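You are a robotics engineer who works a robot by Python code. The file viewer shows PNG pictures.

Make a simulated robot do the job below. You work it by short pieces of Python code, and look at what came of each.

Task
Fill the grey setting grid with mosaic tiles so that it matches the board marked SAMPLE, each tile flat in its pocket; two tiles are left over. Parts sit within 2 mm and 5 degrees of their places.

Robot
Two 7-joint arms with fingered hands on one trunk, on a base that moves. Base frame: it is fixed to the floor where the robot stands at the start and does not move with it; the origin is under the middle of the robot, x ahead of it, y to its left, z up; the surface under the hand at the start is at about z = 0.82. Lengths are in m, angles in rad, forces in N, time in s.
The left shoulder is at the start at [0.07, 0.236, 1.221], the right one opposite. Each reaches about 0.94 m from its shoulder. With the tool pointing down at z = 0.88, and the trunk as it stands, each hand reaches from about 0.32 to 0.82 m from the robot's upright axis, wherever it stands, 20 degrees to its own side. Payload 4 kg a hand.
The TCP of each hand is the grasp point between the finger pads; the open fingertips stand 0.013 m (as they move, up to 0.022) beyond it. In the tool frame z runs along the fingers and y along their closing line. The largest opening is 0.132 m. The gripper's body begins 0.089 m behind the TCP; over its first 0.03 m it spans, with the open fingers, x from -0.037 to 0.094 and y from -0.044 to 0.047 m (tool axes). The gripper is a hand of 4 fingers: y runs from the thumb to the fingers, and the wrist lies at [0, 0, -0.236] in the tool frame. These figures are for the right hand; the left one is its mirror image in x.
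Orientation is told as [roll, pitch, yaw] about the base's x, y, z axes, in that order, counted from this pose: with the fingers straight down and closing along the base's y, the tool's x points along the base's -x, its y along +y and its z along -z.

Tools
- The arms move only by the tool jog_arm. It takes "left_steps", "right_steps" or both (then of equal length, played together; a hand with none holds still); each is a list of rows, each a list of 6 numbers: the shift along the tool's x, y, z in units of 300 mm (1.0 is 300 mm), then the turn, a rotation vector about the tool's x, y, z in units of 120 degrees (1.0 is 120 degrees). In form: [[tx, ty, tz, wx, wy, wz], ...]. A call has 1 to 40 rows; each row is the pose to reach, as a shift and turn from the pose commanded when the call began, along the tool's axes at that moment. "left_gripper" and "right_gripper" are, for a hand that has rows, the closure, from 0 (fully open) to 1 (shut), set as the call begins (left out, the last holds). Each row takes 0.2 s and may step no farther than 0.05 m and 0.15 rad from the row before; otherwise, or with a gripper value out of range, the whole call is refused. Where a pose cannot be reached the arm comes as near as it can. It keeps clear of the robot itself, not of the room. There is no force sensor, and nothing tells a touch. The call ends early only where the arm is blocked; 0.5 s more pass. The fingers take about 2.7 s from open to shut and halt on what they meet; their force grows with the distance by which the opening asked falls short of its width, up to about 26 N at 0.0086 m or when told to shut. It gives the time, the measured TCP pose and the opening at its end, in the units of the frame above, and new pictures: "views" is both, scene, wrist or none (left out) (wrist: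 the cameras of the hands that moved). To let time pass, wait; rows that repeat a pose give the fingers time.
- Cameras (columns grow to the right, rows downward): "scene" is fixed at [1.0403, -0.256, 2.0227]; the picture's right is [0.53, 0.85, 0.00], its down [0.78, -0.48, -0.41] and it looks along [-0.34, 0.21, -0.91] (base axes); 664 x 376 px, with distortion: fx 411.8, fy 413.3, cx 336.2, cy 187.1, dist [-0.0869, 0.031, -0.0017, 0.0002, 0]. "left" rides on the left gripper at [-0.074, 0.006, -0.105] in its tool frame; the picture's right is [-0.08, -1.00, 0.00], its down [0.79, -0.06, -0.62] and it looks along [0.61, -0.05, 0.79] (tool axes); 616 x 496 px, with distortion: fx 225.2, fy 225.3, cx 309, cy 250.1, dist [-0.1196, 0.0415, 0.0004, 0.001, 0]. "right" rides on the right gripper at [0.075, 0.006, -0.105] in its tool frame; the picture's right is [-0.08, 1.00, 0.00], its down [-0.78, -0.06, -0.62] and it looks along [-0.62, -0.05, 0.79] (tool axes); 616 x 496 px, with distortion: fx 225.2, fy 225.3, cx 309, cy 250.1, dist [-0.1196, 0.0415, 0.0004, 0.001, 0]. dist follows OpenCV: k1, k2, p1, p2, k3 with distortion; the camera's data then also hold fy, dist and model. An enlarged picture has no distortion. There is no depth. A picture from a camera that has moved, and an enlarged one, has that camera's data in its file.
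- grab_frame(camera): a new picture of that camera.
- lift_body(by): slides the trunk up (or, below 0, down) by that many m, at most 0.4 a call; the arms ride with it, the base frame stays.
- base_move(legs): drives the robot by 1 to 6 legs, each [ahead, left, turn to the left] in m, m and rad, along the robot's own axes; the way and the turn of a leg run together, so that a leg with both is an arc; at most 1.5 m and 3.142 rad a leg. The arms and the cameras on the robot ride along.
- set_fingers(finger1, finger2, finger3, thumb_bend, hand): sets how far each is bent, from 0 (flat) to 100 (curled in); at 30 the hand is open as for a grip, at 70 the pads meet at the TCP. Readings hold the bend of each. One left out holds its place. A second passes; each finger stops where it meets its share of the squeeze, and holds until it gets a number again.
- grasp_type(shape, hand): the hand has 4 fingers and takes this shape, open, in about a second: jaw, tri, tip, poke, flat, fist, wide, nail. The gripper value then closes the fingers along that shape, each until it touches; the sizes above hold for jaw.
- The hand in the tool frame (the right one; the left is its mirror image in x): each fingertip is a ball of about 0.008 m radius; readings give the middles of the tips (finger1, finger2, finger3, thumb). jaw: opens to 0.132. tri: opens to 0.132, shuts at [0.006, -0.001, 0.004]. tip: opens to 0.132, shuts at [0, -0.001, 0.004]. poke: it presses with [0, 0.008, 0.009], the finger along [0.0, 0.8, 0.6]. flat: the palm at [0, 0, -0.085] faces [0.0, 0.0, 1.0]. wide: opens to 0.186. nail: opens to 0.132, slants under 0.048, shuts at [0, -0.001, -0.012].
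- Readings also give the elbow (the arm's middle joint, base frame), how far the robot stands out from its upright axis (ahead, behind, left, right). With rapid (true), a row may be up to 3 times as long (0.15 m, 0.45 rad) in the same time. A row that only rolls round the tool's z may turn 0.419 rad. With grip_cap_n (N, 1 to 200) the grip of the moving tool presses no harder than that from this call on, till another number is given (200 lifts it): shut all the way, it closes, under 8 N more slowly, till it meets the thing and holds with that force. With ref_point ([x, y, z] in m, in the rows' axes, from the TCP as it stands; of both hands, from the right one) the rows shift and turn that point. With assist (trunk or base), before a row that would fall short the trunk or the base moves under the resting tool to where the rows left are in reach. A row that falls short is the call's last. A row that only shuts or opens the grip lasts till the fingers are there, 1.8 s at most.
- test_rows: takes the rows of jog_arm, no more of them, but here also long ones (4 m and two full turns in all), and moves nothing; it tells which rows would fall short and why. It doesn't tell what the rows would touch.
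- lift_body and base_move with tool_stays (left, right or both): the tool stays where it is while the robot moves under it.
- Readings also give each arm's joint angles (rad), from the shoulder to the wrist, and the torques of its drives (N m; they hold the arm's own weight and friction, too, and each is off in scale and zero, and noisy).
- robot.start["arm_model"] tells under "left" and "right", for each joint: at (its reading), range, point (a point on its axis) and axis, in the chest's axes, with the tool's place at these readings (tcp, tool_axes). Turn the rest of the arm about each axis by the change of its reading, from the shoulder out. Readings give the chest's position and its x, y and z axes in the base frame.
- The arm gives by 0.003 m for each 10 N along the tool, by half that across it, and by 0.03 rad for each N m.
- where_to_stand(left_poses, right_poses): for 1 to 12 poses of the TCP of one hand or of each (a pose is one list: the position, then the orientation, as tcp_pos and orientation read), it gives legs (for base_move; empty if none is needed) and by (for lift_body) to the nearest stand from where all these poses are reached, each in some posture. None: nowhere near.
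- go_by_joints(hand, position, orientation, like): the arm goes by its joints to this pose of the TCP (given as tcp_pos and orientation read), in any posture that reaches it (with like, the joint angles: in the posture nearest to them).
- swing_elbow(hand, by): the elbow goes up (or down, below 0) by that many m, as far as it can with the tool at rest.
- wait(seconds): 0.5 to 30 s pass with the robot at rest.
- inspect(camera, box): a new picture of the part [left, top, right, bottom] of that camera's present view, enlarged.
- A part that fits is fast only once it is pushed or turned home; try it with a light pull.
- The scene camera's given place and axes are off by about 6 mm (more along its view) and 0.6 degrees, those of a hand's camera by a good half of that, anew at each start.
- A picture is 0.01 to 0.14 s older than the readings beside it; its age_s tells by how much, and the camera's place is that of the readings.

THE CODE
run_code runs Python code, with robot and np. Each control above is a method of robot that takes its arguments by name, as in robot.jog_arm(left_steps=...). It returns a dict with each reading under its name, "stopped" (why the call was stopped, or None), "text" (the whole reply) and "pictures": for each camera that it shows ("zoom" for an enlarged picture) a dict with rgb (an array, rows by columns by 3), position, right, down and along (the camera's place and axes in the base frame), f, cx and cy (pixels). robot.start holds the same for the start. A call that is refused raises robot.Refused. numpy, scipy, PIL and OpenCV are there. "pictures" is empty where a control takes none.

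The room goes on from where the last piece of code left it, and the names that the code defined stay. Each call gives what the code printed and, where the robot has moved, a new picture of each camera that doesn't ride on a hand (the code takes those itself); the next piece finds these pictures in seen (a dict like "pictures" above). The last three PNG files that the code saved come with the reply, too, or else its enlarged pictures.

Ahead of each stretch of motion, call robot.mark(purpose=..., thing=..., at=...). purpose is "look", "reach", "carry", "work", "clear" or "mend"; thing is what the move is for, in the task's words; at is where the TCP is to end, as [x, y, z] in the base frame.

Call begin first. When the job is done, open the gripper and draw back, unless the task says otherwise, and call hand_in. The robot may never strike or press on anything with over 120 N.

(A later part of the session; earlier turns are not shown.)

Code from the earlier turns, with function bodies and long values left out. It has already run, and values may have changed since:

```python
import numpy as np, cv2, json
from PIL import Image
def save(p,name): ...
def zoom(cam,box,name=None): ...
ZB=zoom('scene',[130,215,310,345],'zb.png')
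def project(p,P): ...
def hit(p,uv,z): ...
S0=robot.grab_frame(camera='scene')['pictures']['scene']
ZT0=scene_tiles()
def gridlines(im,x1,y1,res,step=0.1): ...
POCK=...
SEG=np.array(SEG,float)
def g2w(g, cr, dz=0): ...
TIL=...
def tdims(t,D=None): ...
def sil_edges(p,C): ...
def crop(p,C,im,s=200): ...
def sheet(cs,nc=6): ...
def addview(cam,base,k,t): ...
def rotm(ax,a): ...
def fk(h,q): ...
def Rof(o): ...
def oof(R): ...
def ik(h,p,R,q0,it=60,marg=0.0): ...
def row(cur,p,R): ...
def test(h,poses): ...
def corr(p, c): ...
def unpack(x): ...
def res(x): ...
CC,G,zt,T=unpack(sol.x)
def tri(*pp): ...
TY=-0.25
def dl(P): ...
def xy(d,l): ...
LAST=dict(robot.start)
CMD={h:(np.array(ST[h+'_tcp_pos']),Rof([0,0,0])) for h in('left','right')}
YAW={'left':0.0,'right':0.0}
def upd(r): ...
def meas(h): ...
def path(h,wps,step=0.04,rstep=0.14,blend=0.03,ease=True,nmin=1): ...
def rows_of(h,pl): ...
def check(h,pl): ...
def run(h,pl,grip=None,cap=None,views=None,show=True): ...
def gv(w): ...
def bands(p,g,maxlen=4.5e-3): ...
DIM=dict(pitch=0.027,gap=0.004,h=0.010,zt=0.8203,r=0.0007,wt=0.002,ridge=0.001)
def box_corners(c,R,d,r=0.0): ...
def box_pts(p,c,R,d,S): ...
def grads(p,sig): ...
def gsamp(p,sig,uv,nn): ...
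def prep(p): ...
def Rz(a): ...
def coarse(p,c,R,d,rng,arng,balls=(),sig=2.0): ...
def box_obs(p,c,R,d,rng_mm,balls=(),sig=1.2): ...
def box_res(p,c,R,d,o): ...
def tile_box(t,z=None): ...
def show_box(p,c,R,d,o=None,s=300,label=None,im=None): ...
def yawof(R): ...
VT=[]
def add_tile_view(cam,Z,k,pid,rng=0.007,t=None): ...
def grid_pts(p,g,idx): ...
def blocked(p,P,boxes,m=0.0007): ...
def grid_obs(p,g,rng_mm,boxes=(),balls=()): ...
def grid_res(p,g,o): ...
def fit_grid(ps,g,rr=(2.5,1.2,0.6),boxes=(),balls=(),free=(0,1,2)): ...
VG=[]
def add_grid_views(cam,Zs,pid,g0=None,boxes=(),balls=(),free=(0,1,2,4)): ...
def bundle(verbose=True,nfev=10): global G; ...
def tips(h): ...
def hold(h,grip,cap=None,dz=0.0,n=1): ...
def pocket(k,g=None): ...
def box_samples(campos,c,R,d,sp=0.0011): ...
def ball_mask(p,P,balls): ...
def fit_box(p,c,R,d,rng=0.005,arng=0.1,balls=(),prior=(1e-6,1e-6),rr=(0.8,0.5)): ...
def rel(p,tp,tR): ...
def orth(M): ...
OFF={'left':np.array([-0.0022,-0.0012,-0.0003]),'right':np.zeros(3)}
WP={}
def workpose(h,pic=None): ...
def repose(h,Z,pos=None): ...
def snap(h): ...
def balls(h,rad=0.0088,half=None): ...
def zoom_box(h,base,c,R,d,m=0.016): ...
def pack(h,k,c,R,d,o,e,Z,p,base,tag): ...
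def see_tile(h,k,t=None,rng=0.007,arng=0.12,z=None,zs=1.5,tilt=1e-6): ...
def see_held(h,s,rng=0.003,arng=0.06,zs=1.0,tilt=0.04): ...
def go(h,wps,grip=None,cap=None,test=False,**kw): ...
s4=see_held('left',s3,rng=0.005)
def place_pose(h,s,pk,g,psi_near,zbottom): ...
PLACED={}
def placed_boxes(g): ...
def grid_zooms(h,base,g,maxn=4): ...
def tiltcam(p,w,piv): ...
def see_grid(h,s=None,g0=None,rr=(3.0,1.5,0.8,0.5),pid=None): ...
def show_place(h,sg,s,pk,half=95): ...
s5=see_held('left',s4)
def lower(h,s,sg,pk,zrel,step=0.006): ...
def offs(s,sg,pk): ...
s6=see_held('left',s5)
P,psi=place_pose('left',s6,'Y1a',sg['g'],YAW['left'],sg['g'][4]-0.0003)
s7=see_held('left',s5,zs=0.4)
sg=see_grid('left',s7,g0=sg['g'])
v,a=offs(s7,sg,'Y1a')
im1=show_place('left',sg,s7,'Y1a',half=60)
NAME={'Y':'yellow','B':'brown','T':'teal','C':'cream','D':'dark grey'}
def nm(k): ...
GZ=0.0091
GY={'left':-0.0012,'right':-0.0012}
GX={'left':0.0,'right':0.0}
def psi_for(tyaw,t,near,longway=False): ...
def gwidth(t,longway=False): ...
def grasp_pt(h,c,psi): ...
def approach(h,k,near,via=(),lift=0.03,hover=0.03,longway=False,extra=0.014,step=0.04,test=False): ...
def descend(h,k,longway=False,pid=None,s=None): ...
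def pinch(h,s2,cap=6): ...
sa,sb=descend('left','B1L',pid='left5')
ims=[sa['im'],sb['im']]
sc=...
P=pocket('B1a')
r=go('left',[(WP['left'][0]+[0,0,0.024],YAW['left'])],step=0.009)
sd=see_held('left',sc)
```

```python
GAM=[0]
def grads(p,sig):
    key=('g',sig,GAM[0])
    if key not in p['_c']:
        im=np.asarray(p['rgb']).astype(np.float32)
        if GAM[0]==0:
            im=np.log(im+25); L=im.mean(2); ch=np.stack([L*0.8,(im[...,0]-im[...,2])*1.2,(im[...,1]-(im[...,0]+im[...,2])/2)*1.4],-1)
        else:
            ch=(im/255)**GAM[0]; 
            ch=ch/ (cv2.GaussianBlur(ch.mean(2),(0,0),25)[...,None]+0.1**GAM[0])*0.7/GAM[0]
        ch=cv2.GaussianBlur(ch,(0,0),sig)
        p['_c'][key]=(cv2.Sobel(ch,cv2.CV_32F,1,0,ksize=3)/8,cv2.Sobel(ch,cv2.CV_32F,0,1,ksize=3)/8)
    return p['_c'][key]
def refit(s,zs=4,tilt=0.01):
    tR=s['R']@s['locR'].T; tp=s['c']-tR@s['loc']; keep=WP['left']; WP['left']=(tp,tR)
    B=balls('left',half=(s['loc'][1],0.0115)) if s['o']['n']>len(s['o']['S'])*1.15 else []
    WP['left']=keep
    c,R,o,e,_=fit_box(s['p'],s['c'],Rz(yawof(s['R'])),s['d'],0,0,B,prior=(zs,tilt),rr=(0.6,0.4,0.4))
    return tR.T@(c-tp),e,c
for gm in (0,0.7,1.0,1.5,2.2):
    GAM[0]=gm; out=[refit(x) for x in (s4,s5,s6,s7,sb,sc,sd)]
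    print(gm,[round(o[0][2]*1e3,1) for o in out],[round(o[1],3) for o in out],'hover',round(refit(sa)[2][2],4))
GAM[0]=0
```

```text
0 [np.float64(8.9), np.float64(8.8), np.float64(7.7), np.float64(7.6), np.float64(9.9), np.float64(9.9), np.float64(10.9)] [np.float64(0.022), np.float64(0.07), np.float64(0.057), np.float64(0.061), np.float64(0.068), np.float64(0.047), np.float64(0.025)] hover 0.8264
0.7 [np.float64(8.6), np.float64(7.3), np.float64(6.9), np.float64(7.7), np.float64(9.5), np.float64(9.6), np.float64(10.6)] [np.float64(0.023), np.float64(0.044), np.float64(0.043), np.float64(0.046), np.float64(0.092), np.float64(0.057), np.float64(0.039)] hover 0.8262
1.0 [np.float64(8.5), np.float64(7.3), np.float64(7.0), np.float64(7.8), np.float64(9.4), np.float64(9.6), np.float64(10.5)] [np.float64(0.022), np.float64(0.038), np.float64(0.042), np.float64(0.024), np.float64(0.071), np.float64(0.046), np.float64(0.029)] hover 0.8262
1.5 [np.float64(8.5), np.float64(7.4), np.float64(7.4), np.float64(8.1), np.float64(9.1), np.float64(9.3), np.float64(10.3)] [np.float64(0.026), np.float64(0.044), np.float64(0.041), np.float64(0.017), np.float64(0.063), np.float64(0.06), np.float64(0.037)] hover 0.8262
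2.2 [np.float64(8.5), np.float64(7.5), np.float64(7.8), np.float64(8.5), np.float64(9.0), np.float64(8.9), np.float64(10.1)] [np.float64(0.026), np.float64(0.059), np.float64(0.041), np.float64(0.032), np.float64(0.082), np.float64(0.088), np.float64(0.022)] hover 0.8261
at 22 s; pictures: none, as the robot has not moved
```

```python
_coarse=coarse
def coarse(*a,**k):
    GAM[0]=0; r=_coarse(*a,**k); GAM[0]=1.3; return r
GAM[0]=1.3
WALLH=0.005
def floor_z(h,P,psi,g,w,open_extra=0.010):
    """lowest TCP height at which the fingertips stay 0.5 mm over wall ridges and placed tiles"""
    R=Rof([0,0,psi]); B=[]
    for e in (-0.0018,open_extra/2):
        B+=[(np.array([0,-0.001+w/2+e+0.008,0.0053]),0.008),(np.array([0,-0.001-w/2-e-0.0095,0.0035]),0.0097)]
    B+=[(np.array([sx*0.023,y,z]),0.008) for sx in(-1,1) for y,z in((0.076,0.005),(0.085,0.001),(0.093,-0.004))]
    pts=[g2w(g,s[0]+(s[1]-s[0])*np.linspace(0,1,14)[:,None],0.0012) for s in SEG]
    for c,Rb,d in placed_boxes(g):
        a,b=np.meshgrid(np.linspace(-.5,.5,13)*(d[0]+0.001),np.linspace(-.5,.5,13)*(d[1]+0.001)); pts.append(np.stack([a.ravel(),b.ravel(),0*a.ravel()+d[2]/2],1)@Rb.T+c)
    pts=np.vstack(pts); best=-1
    for b,r in B:
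        q=R@b; dd=np.linalg.norm(pts[:,:2]-(P[:2]+q[:2]),axis=1); m=dd<r
        if m.any(): best=max(best,(pts[m,2]+np.sqrt(r*r-dd[m]**2)).max()-q[2])
    return best+0.0005
def target_rel(h,s,pk,g,near):
    P,psi=place_pose(h,s,pk,g,near,g[4]); w=np.abs(s['locR'][1])@s['d']
    return max(floor_z(h,P,psi,g,w)-P[2],-0.003)
def carry(h,s,pk,near,via=(),lift=0.024,step=0.04,test=False,gap=0.008):
    rel=target_rel(h,s,pk,G,near); P,psi=place_pose(h,s,pk,G,near,G[4]+max(rel,0.003)+gap); cur=CMD[h][0]+OFF[h]
    wps=[(cur+[0,0,lift],YAW[h])] if lift else []
    pts=[wps[-1][0] if wps else cur]+[np.array(v[:3],float) for v in via]+[P+[0,0,0.014]]
    L=np.r_[0,np.cumsum([np.linalg.norm(b-a) for a,b in zip(pts[:-1],pts[1:])])]
    for v,q,s_ in zip(list(via)+[[]],pts[1:],L[1:]): wps.append((q,v[3] if len(v)>3 else YAW[h]+(psi-YAW[h])*s_/L[-1]))
    wps.append((P,psi))
    pl=path(h,[(np.array(p)-OFF[h],y) for p,y in wps],step=step,blend=0.016)
    if lift: pl=[(CMD[h][0]+[0,0,0.006],YAW[h])]+[q for q in pl if np.linalg.norm(q[0]-CMD[h][0])>0.008]
    c=check(h,pl); print('planned release: underside %.1f mm over the shoulder;'%(rel*1e3),len(pl),'rows',c)
    if test: return pl
    assert c.startswith('every row')
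    robot.mark(purpose='carry',thing=nm(s['k']),at=[float(a) for a in P-[0,0,gap]])
    return run(h,pl)
def look(h,s,pk,g0=None,pid=None,rng=0.002):
    s=see_held(h,s,rng=rng,zs=0.3,tilt=0.03); sg=see_grid(h,s,g0=g0,pid=pid); v,a=offs(s,sg,pk)
    half=np.linalg.norm(s['d'][:2])/2*1e3/np.sqrt(2); worst=np.abs(v[:2]).max()+abs(a)*s['d'][0]/2*1e3
    return s,sg,v,worst
def set_down(h,s,pk,pid=None,tol=1.1,g0=None,rel=None):
    ims=[]; s,sg,v,worst=look(h,s,pk,g0=g0,pid=pid); ims.append(show_place(h,sg,s,pk,70))
    ok=s['e']<0.2 and sg['e']<0.25 and sg['n']>40 and np.abs(v[:2]).max()<5
    if not ok: print('NOT SURE'); return False,s,sg,ims
    rel=target_rel(h,s,pk,sg['g'],YAW[h]) if rel is None else rel
    lower(h,s,sg,pk,max(rel,0.0) if worst>2 else rel)
    s,sg,v,worst=look(h,s,pk,g0=sg['g'])
    for i in range(2):
        if worst<=tol and v[2]-DIM['h']*500<rel*1e3+1.6: break
        P,psi=place_pose(h,s,pk,sg['g'],YAW[h],sg['g'][4]+rel); cur=WP[h][0]
        if i: P[:2]=cur[:2]+(P[:2]-cur[:2])*0.7
        go(h,[(P,psi)]); s,sg,v,worst=look(h,s,pk,g0=sg['g'])
    ims.append(show_place(h,sg,s,pk,70))
    return worst<=tol+0.2 and s['e']<0.2 and sg['e']<0.25,s,sg,ims
def fit_top(p,c,R,d,B=(),rng=0.002):
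    """fit of a tile in its pocket by the edges of its top face only"""
    global box_samples
    keep=box_samples
    def bs(campos,c,R,d,sp=0.0011):
        S=keep(campos,c,R,d,sp); return S[S[:,0]<4]
    box_samples=bs
    try: return fit_box(p,c,R,d,rng,0.05,B,prior=(1.5,0.05),rr=(0.8,0.5,0.4))
    finally: box_samples=keep
def release(h,s,sg,pk):
    w=np.abs(s['locR'][1])@s['d']; robot.mark(purpose='clear',thing=nm(s['k']),at=[float(a) for a in WP[h][0]+[0,0,0.03]])
    hold(h,gv(w+0.011)); base=snap(h); g=sg['g']; _,c0,r0,nc,nr=POCK[pk]
    c=pocket(pk,g)+[0,0,-WALLH+DIM['h']/2]; R=Rz(g[2]); d=np.array([nr*DIM['pitch']-DIM['gap'],nc*DIM['pitch']-DIM['gap'],DIM['h']])
    Z=zoom_box(h,base,c,R,d); p=corr(Z,CC[h]); c,R,o,e,_=fit_top(p,c,R,d,balls(h)); q=pack(h,s['k'],c,R,d,o,e,Z,p,base,'in '+pk); offs(q,sg,pk)
    PLACED[pk]=(0,0,0)
    return q,show_place(h,sg,None,pk,70)
sd['loc']=np.array([-0.0015,-0.0002,0.0101])
carry('left',sd,'B1a',1.32,lift=0,step=0.035)
ok,se,sg,ims=set_down('left',sd,'B1a',pid='left6')
if ok: q,im=release('left',se,sg,'B1a'); ims.append(im); Image.fromarray(q['im']).save('b.png')
Image.fromarray(np.hstack(ims)).save('a.png')
```

```text
planned release: underside -1.8 mm over the shoulder; 7 rows every row is in reach
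left t 23.8 rows 7 pos [0.4646 0.3374 0.858 ] err mm [-1.9 -0.4  0.4] rot err [-0.0012  0.0034  0.0048] w 0.0166 q [ 1.87  1.04 -2.1   1.96 -1.26  0.03 -0.92] stopped None
B1L held [0.465  0.3394 0.8471] yaw -1.8177 tilt [0.036 0.03 ] n 20/105 e 0.16 in tool mm [-2.9 -0.1 10.2]
grid [ 0.4803  0.2908 -0.2474  0.027   0.8305] vs G mm [-0.7 -0.6  0.2] dyaw 0.0003 tilt [ 0.0026 -0.0038] n 250 e 0.117
tile off pocket: d 0.36 l 2.80 mm, yaw 0.03 deg, underside above wall shoulder 11.7 mm
left t 24.9 rows 4 pos [0.4636 0.3349 0.8458] err mm [-1.9 -0.3 -0.1] rot err [-0.0032  0.0039  0.0053] w 0.0166 q [ 1.84  1.03 -2.11  1.96 -1.23  0.01 -0.92] stopped None
B1L held [0.4641 0.338  0.8354] yaw -1.8469 tilt [ 0.04  -0.068] n 58/105 e 0.06 in tool mm [-4.1  0.1 10.2]
grid [ 0.4804  0.2909 -0.2488  0.027   0.8308] vs G mm [-0.6 -0.5  0.5] dyaw -0.001 tilt [ 0.0034 -0.0032] n 241 e 0.127
tile off pocket: d -0.34 l 1.04 mm, yaw -1.57 deg, underside above wall shoulder -0.3 mm
left t 25.4 rows 1 pos [0.4616 0.3324 0.8463] err mm [-4.  -1.7  1. ] rot err [-0.0032  0.0038 -0.004 ] w 0.0166 q [ 1.84  1.03 -2.11  1.96 -1.24  0.01 -0.9 ] stopped None
B1L held [0.4644 0.3381 0.8348] yaw -1.8438 tilt [ 0.035 -0.073] n 58/105 e 0.06 in tool mm [-5.4  0.2 10.2]
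grid [ 0.4807  0.291  -0.2481  0.027   0.8301] vs G mm [-0.2 -0.3 -0.2] dyaw -0.0004 tilt [ 0.0023 -0.0023] n 243 e 0.139
tile off pocket: d -0.34 l 1.07 mm, yaw -1.43 deg, underside above wall shoulder -0.2 mm
left t 26.0 rows 1 pos [0.4632 0.3319 0.8446] err mm [-2.6 -1.4 -0. ] rot err [ 0.0006  0.0029 -0.001 ] w 0.0167 q [ 1.83  1.03 -2.1   1.96 -1.24  0.01 -0.86] stopped None
B1L held [0.4644 0.3378 0.8345] yaw -1.8456 tilt [ 0.052 -0.048] n 59/105 e 0.07 in tool mm [-5.8  0.3  9.8]
grid [ 0.4809  0.2914 -0.249   0.027   0.831 ] vs G mm [-0.1  0.   0.7] dyaw -0.0013 tilt [ 0.002  -0.0031] n 250 e 0.138
tile off pocket: d -0.41 l 0.36 mm, yaw -1.48 deg, underside above wall shoulder -1.4 mm
left t 26.8 rows 1 pos [0.4631 0.3321 0.8445] err mm [-2.7 -1.2 -0.1] rot err [ 0.0006  0.0029 -0.001 ] w 0.0351 q [ 1.83  1.03 -2.1   1.96 -1.23  0.01 -0.86] stopped None
B1L in B1a [0.4639 0.336  0.8294] yaw -0.246 tilt [0.01  0.035] n 57/76 e 0.02 in tool mm [-3.9  0.4 15. ]
tile off pocket: d -0.46 l -1.51 mm, yaw 0.17 deg, underside above wall shoulder -6.6 mm
at 27 s; pictures: scene, b.png, a.png
```

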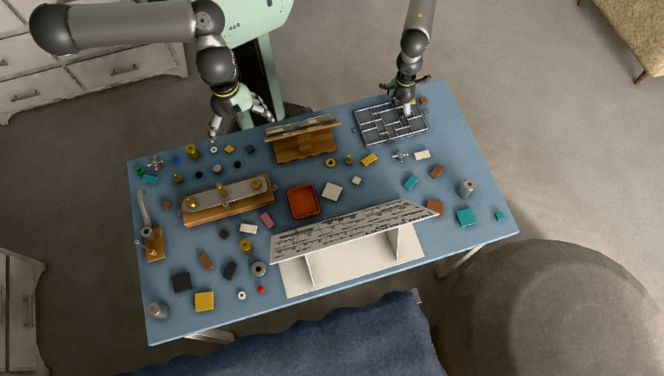

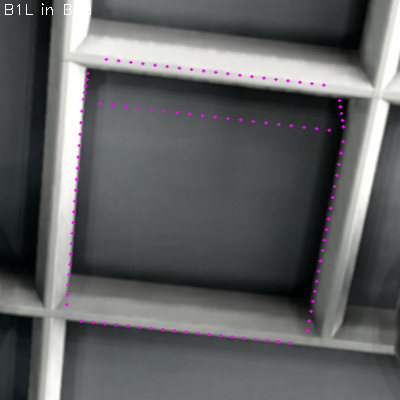

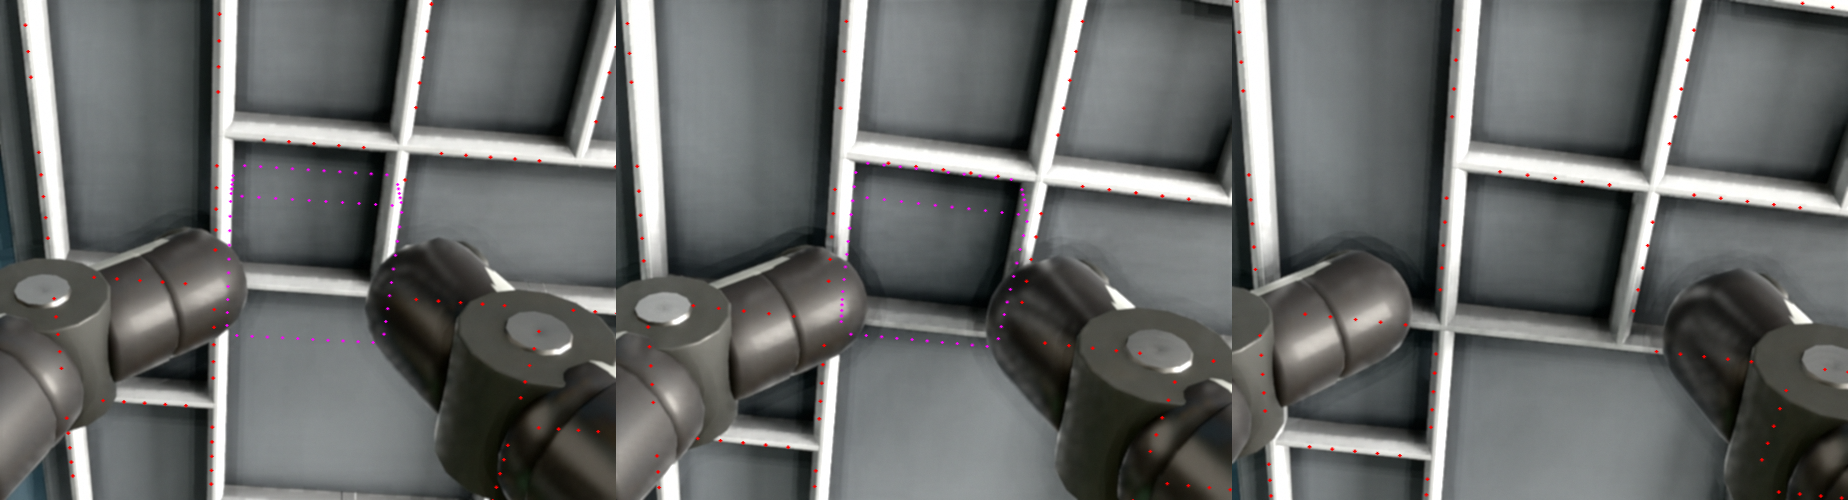

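```python
del PLACED['B1a']
a=zoom('scene',[375,75,465,126],'a.png'); b=robot.grab_frame(camera='left')['pictures']['left']; save(b,'b.png'); c=zoom('left',[220,0,400,145],'c.png')
```

```text
at 27 s; pictures: a.png, b.png, c.png
```

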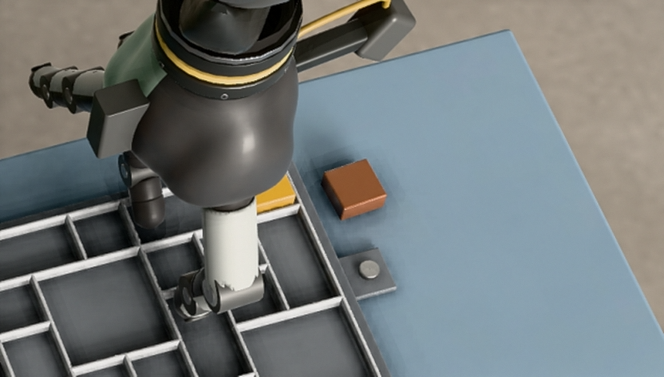

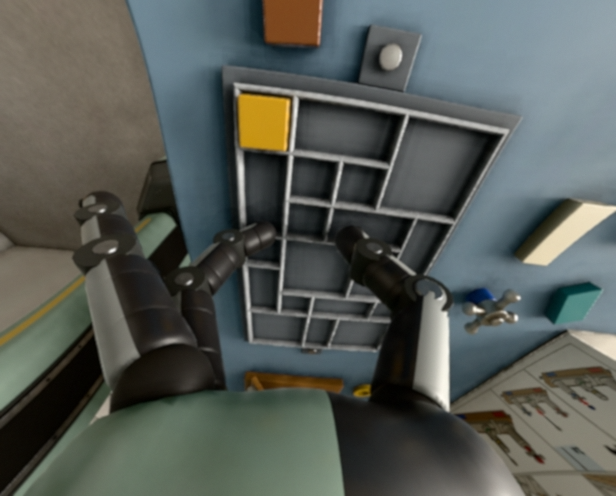

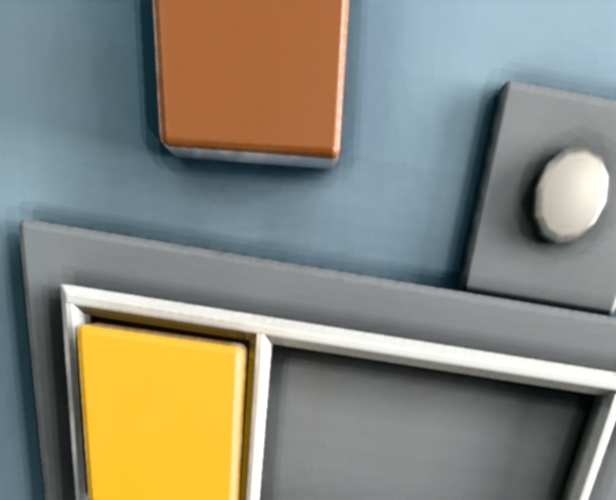

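```python
P=hit(corr(a,CC['scene']),(355,184),DIM['zt']+0.01)[0]
Z=prep(a); p=corr(Z,CC['scene']); c,R,o,e,_=fit_box(p,np.r_[P[:2],DIM['zt']+0.005],Rz(-0.25),tdims(TIL['B1L']),0.004,0.3)
print(c,yawof(R),e,dl(c))
VT[:]=[v for v in VT if v['k']!='B1L' or True]
TIL['B1L_old']=list(TIL['B1L'])
for v in VT:
    if v['k']=='B1L': v['k']='B1L_old'
TIL['B1L']=[c[0],c[1],yawof(R),1,1]
GZ=0.0070
def holding(h,s):
    w=np.abs(s['locR'][1])@s['d']; return LAST[h+'_width']>w-0.0052
def look(h,s,pk,g0=None,pid=None,rng=0.002):
    assert holding(h,s),'PINCH EMPTY %s'%LAST[h+'_width']
    s=see_held(h,s,rng=rng,zs=0.3,tilt=0.03); sg=see_grid(h,s,g0=g0,pid=pid); v,a=offs(s,sg,pk)
    worst=np.abs(v[:2]).max()+abs(a)*s['d'][0]/2*1e3*0.7
    return s,sg,v,worst
def descend(h,k,longway=False,pid=None,s=None):
    s=s or see_tile(h,k); t=TIL[k]
    assert s['e']<0.2 and len(s['o']['S'])>0.6*s['o']['n'],'poor fit'
    if pid: VT.append(dict(cam=h,p=repose(h,s['Z'],WP[h+'_read']),k=k,o=s['o'],pid=pid))
    ey=yawof(WP[h][1]@CMD[h][1].T)
    # table height in the working frame: the size of the tile in the picture and the readings count half each
    zc=0.5*s['c'][2]+0.5*(DIM['zt']+DIM['h']/2+ZB[h]); v=s['c']-s['p']['position']; c=s['c']+v*(zc-s['c'][2])/v[2]
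    psi=psi_for(yawof(s['R']),t,YAW[h],longway); P=grasp_pt(h,c,psi); psi-=ey*0.5
    go(h,[([P[0],P[1],P[2]+0.014],psi),(P,psi)],step=0.011,blend=0.005); print(LAST[h+'_fingertips'],LAST[h+'_joint torques'])
    s2=see_tile(h,k,t=list(c[:2])+[yawof(s['R'])]+t[3:],z=c[2]-DIM['h']/2,rng=0.003,arng=0.03,zs=1.0)
    return s,s2
ZB={'left':0.0,'right':0.0}
_mark=robot.mark
t=TIL['B1L']; psi=psi_for(t[2],t,1.32); P=grasp_pt('left',tile_box(t)[0],psi); cur=WP['left'][0]
robot.mark(purpose='mend',thing=nm('B1L'),at=[float(x) for x in P])
go('left',[(cur+[0,0,0.024],YAW['left']),(P+[0,0,0.04],psi),(P+[0,0,0.03],psi)],grip=gv(0.034),blend=0.02)
print(LAST['left_joint torques'])
sa,sb=descend('left','B1L',pid='left7')
Image.fromarray(np.hstack([sa['im'],sb['im']])).save('a.png'); Zb=zoom('left',[235,165,385,286],'b.png')
```

```text
[0.47101074 0.43552189 0.82475868] -0.18219011394974524 0.09749046688587978 [0.34861832 0.53851249]
left t 28.3 rows 5 pos [0.4668 0.4371 0.8625] err mm [-5.2  0.2  0.5] rot err [ 0.0004  0.002  -0.0046] w 0.0341 q [ 1.93  1.2  -2.16  1.81 -1.3   0.07 -1.17] stopped None
[13.32, -5.11, 7.99, 0.93, -0.05, 0.08, 0.02]
B1L lying [0.472  0.4356 0.8258] yaw -0.1713 tilt [-0.  0.] n 105/105 e 0.05 in tool mm [-0.2 -2.3 35.8]
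left t 29.6 rows 5 pos [0.4694 0.435  0.8352] err mm [-3.6 -1.7  2.6] rot err [-0.0026  0.0025 -0.0003] w 0.0341 q [ 1.86  1.18 -2.17  1.78 -1.23  0.04 -1.16] stopped None
[[-0.0229, 0.1019, -0.0123], [0.0005, 0.025, 0.0052], [0.0226, 0.0989, -0.0102], [0.0001, -0.0262, 0.0032]] [12.28, -3.55, 6.86, 0.86, -0.29, 0.16, 0.01]
B1L lying [0.4708 0.4364 0.8243] yaw -0.1742 tilt [0. 0.] n 105/105 e 0.07 in tool mm [-0.9  0.1  7.9]
at 30 s; pictures: scene, a.png, b.png
```

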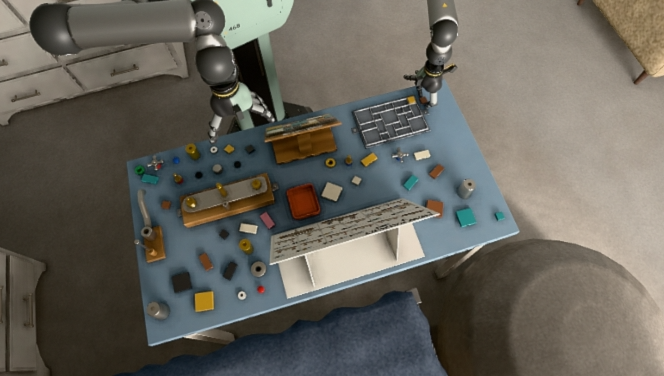

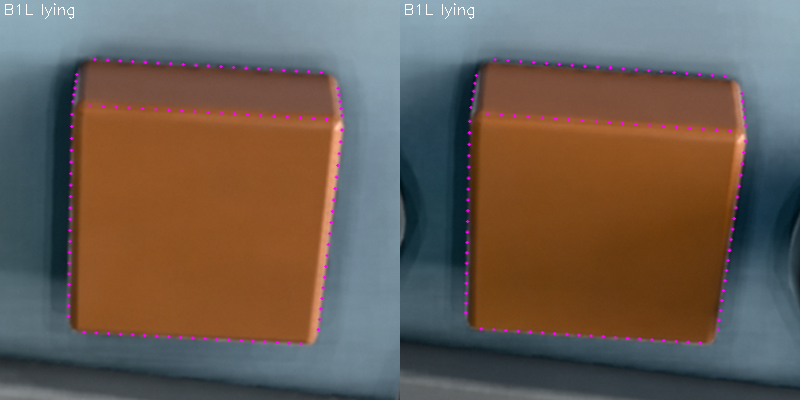

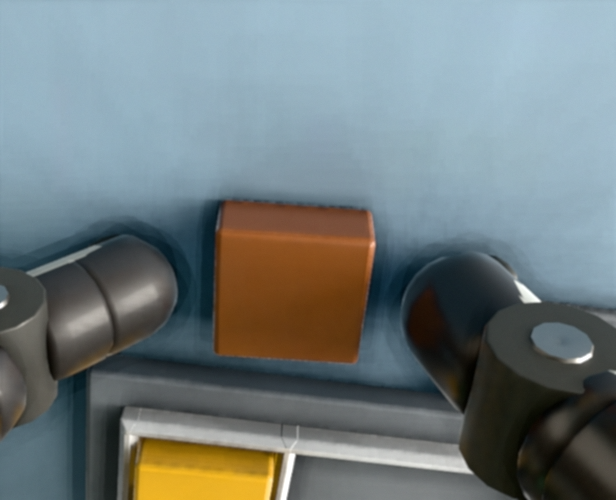

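```python
sc=pinch('left',sb); ims=[sc['im']]
if holding('left',sc) and sc['loc'][2]<0.0087:
    carry('left',sc,'B1a',1.32,step=0.03)
    sd,sg,v,worst=look('left',sc,'B1a'); ims.append(sd['im']); Image.fromarray(show_place('left',sg,sd,'B1a',70)).save('b.png')
Image.fromarray(np.hstack(ims)).save('a.png')
```

```text
left t 30.5 rows 1 pos [0.4701 0.4355 0.8344] err mm [-2.9 -1.2  1.8] rot err [-0.0045 -0.0023 -0.0013] w 0.0214 q [ 1.87  1.18 -2.17  1.78 -1.23  0.04 -1.17] stopped None
[[-0.0229, 0.1019, -0.0123], [-0.0007, 0.0181, 0.005], [0.0226, 0.0989, -0.0102], [0.0007, -0.0221, 0.0038]] [1.0, 64.0, 3.0, 63.0]
B1L held [0.472  0.4362 0.8242] yaw -0.1688 tilt [-0.004  0.009] n 77/105 e 0.04 in tool mm [-0.9 -1.1  8. ]
planned release: underside 0.8 mm over the shoulder; 7 rows every row is in reach
left t 32.4 rows 7 pos [0.4629 0.3375 0.8543] err mm [-2.7 -0.4 -0.3] rot err [0.0027 0.0024 0.0046] w 0.0207 q [ 1.86  1.04 -2.1   1.97 -1.26  0.03 -0.92] stopped None
B1L held [0.4649 0.3369 0.8462] yaw -0.2412 tilt [ 0.028 -0.   ] n 76/105 e 0.05 in tool mm [-0.5 -1.4  8. ]
grid [ 0.4807  0.2912 -0.2488  0.027   0.8311] vs G mm [-0.3 -0.2  0.8] dyaw -0.0011 tilt [ 0.0001 -0.0031] n 244 e 0.1
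tile off pocket: d 0.50 l -0.17 mm, yaw 0.44 deg, underside above wall shoulder 10.2 mm
at 32 s; pictures: scene, b.png, a.png
```

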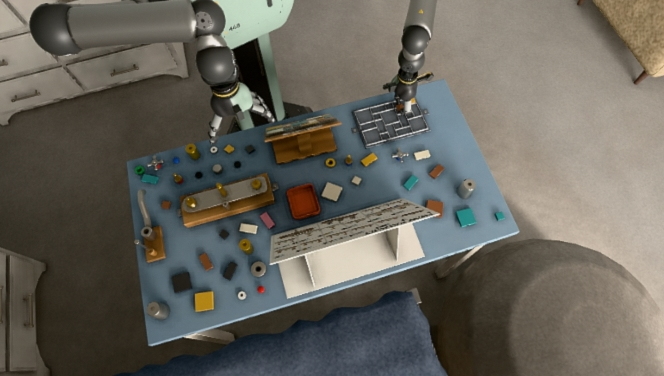

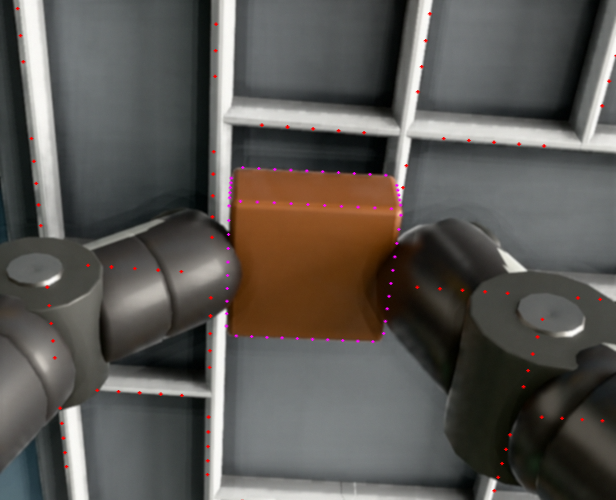

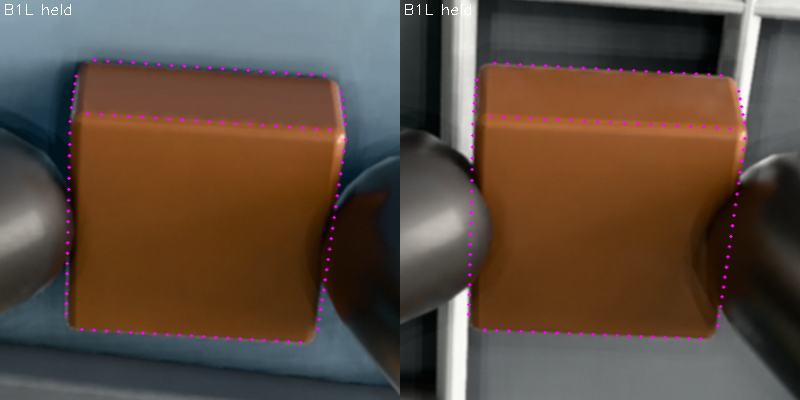

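```python
VG[:]=[v for v in VG if v['pid']!='left6']
def finish(h,s,pk,pid=None,g0=None,rel=None):
    ok,se,sg,ims=set_down(h,s,pk,pid=pid,g0=g0,rel=rel); q=None
    if ok: q,im=release(h,se,sg,pk); ims.append(im)
    else: print('NOT RELEASED')
    Image.fromarray(np.hstack(ims)).save('a.png')
    return ok,se,sg,q
ok,se,sg,q=finish('left',sd,'B1a',pid='left8')
Image.fromarray(q['im']).save('b.png')
```

```text
B1L held [0.4649 0.3368 0.8462] yaw -0.2454 tilt [ 0.037 -0.001] n 79/105 e 0.06 in tool mm [-0.5 -1.4  8.1]
grid [ 0.4807  0.2912 -0.249   0.027   0.831 ] vs G mm [-0.2 -0.2  0.7] dyaw -0.0012 tilt [ 0.0007 -0.0033] n 244 e 0.108
tile off pocket: d 0.44 l -0.17 mm, yaw 0.20 deg, underside above wall shoulder 10.3 mm
left t 33.5 rows 4 pos [0.4621 0.3373 0.845 ] err mm [-3.2 -0.9  0.4] rot err [ 0.001   0.0039 -0.0018] w 0.0207 q [ 1.84  1.04 -2.11  1.96 -1.24  0.01 -0.93] stopped None
B1L held [0.4645 0.337  0.8362] yaw -0.2528 tilt [0.035 0.002] n 79/105 e 0.05 in tool mm [-0.4 -1.5  8.1]
grid [ 0.4809  0.2915 -0.249   0.027   0.8311] vs G mm [-0.1  0.2  0.8] dyaw -0.0012 tilt [ 0.0026 -0.0033] n 241 e 0.122
tile off pocket: d -0.02 l -0.48 mm, yaw -0.22 deg, underside above wall shoulder 0.2 mm
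left t 35.2 rows 1 pos [0.4621 0.3373 0.8451] err mm [-3.2 -0.9  0.5] rot err [ 0.001   0.0039 -0.0018] w 0.0341 q [ 1.84  1.04 -2.11  1.96 -1.24  0.01 -0.93] stopped None
B1L in B1a [0.4646 0.3378 0.8325] yaw -0.2346 tilt [0.01  0.006] n 73/76 e 0.03 in tool mm [-1.2 -1.4 11.8]
tile off pocket: d -0.14 l 0.32 mm, yaw 0.82 deg, underside above wall shoulder -3.4 mm
at 35 s; pictures: scene, a.png, b.png
```

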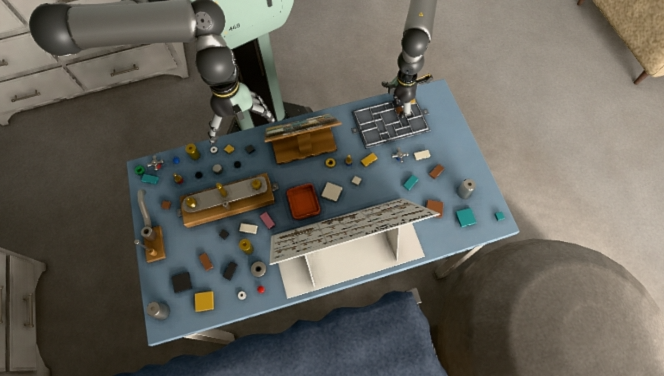

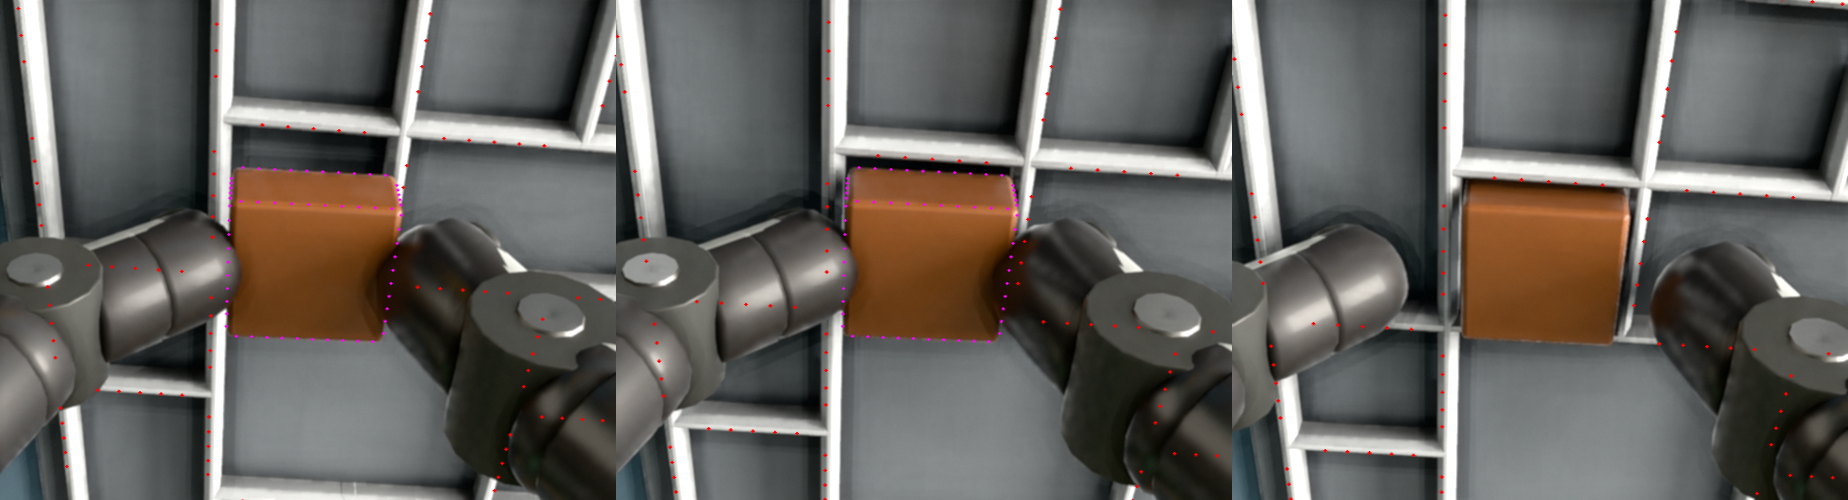

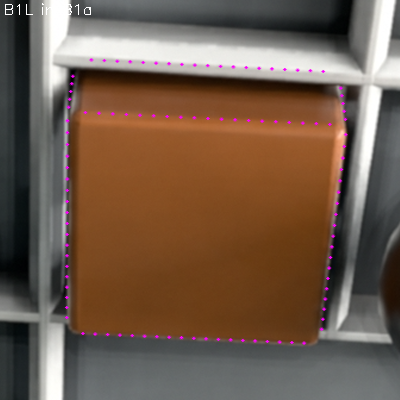

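```python
import re
src=None
def bundle2(**k):
    return bundle(**k)
# looser per-view pose noise (readings are noisy by about 1 mm)
_code=bundle.__code__
consts=tuple({0.00025:0.0009,0.0007:0.0025}.get(c,c) if isinstance(c,float) else c for c in _code.co_consts)
print([c for c in _code.co_consts if isinstance(c,(float,tuple))])
```

```text
[('key',), ('scene', 'left', 'right'), ('pitch', 'gap', 'h', 'zt', 'r', 'wt', 'ridge'), (0, 1, 2, 4), 0.1, (0.005, 0.005, 0.01, 0.0105, 0.0105, 0.0105), (0.003, 0.003, 0.004, 0.006, 0.006, 0.006), (0.027, 0.004, 0.01, 0.82, 0.0007, 0.002, 0.001), (0.0003, 0.0005, 0.001, 0.005, 0.0003, 0.0003, 0.0003), 0.00025, 0.0007, (3, 1, 0.5, 0.3), (22, 23, 24, 25, 26), (18, 19, 20, 21, 22, 27, 28), 1e-06, 20000.0, 0.3, 0.15, 5e-05, 1000.0]
at 35 s; pictures: none, as the robot has not moved
```

```python
bundle.__code__=_code.replace(co_consts=consts)
for v in VT: prep(v['p'])
bundle()
Ms=[corr(Z,CC['scene']) for Z in ZT0]
def tmap(zs,d0,d1,l0,l1,z,res):
    ds=np.arange(d1,d0,-res); ls=np.arange(l1,l0,-res); D,L=np.meshgrid(ds,ls,indexing='ij'); X,Y=xy(D,L); out=np.zeros(D.shape+(3,),np.uint8)
    for p in zs:
        uv=project(p,np.stack([X,Y,np.full_like(X,z)],-1)).astype(np.float32); im=cv2.remap(p['rgb'],uv[...,0],uv[...,1],cv2.INTER_CUBIC); h,w=p['rgb'].shape[:2]
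        m=(uv[...,0]>1)&(uv[...,0]<w-2)&(uv[...,1]>1)&(uv[...,1]<h-2); out[m]=im[m]
    return out
MR=tmap(Ms,0.26,0.90,-0.50,0.06,DIM['zt'],0.0005)
Image.fromarray(gridlines(MR,0.90,0.06,0.0005,0.05)).save('mapr.png')
ML=tmap(Ms,0.26,0.90,0.04,0.67,DIM['zt'],0.0005)
Image.fromarray(gridlines(ML,0.90,0.67,0.0005,0.05)).save('mapl.png')
for k,t in TIL.items(): print(k,np.round(dl(t[:2]),4),round(t[2]-TY,3))
print('scene cam',dl(corr(S0,CC['scene'])['position']),corr(S0,CC['scene'])['position'],'grid',dl(G[:2]))
```

```text
cost 388.5 it 9 views 70
scene [ -2.48  -1.57   6.75 -11.97  -8.4  -14.05] +- [2.61 2.1  3.64 1.18 1.44 2.43]
left [ 3.18  0.02 -3.05  6.54 -0.99  0.47] +- [0.87 1.54 1.82 1.07 1.87 2.23]
right [-0.22 -1.68 -0.04 -0.1   2.56 -2.29] +- [1.62 1.91 2.15 2.67 2.77 2.92]
G [ 0.48159  0.29084 -0.24687  0.02701  0.8306 ] +- [0.78 0.78 2.6  2.28]
{'pitch': 27.01, 'gap': 4.0, 'h': 9.87, 'zt': 820.05, 'r': 1.01, 'wt': 1.97, 'ridge': 0.94} [0.07 0.06 0.16 2.28 0.16 0.04 0.06]
left1 [ 0.65 -0.06  0.61 -0.97  0.84 -0.05]
left2 [-1.01 -0.17 -0.67 -2.68  0.02  0.33]
left3 [ 0.13 -0.06 -0.06  0.73  0.62 -0.1 ]
left4 [ 0.   -0.46 -1.03  1.14 -1.11  0.01]
left5 [-0.02  0.46  0.44 -0.6  -0.16  0.22]
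left7 [ 0.   -0.19  0.24  0.26 -0.02 -0.  ]
left8 [ 0.18  0.14  0.43 -0.37  1.8   0.93]
right0 [-0.02 -0.15 -0.   -0.02  0.44 -0.4 ]
T1 [0.8156 0.6092] -0.032
T4 [0.788  0.5059] -0.047
B4 [0.7332 0.4237] -0.455
B2L [0.6166 0.4782] -1.049
T2L [0.6286 0.384 ] -1.005
C2L [0.5472 0.4542] -1.596
Y1L [0.4155 0.5709] -0.411
B1L [0.3479 0.5385] 0.08
Y2 [0.5137 0.2825] -1.221
C1 [0.573  0.2209] -0.811
C4 [0.5873 0.1351] -0.678
P2 [ 0.6211 -0.0799] 0.341
C2R [ 0.6293 -0.1412] -2.003
D1R [ 0.626  -0.2172] -0.877
D2 [ 0.7408 -0.2201] -0.669
B2R [ 0.694  -0.2848] 0.276
Y4 [ 0.806  -0.3103] -0.144
D4 [ 0.7342 -0.3646] 0.025
B1R [ 0.4794 -0.3768] -0.397
T2R [ 0.3747 -0.4164] -2.064
Y1R [ 0.3436 -0.1462] -0.93
D1N [ 0.364  -0.0802] -1.188
B1L_old [0.3635 0.5971] -1.126
scene cam [1.06656749 0.00823391] [ 1.03544759 -0.25589508  2.01716507] grid [0.39465879 0.40094705]
at 35 s; pictures: mapr.png, mapl.png
```

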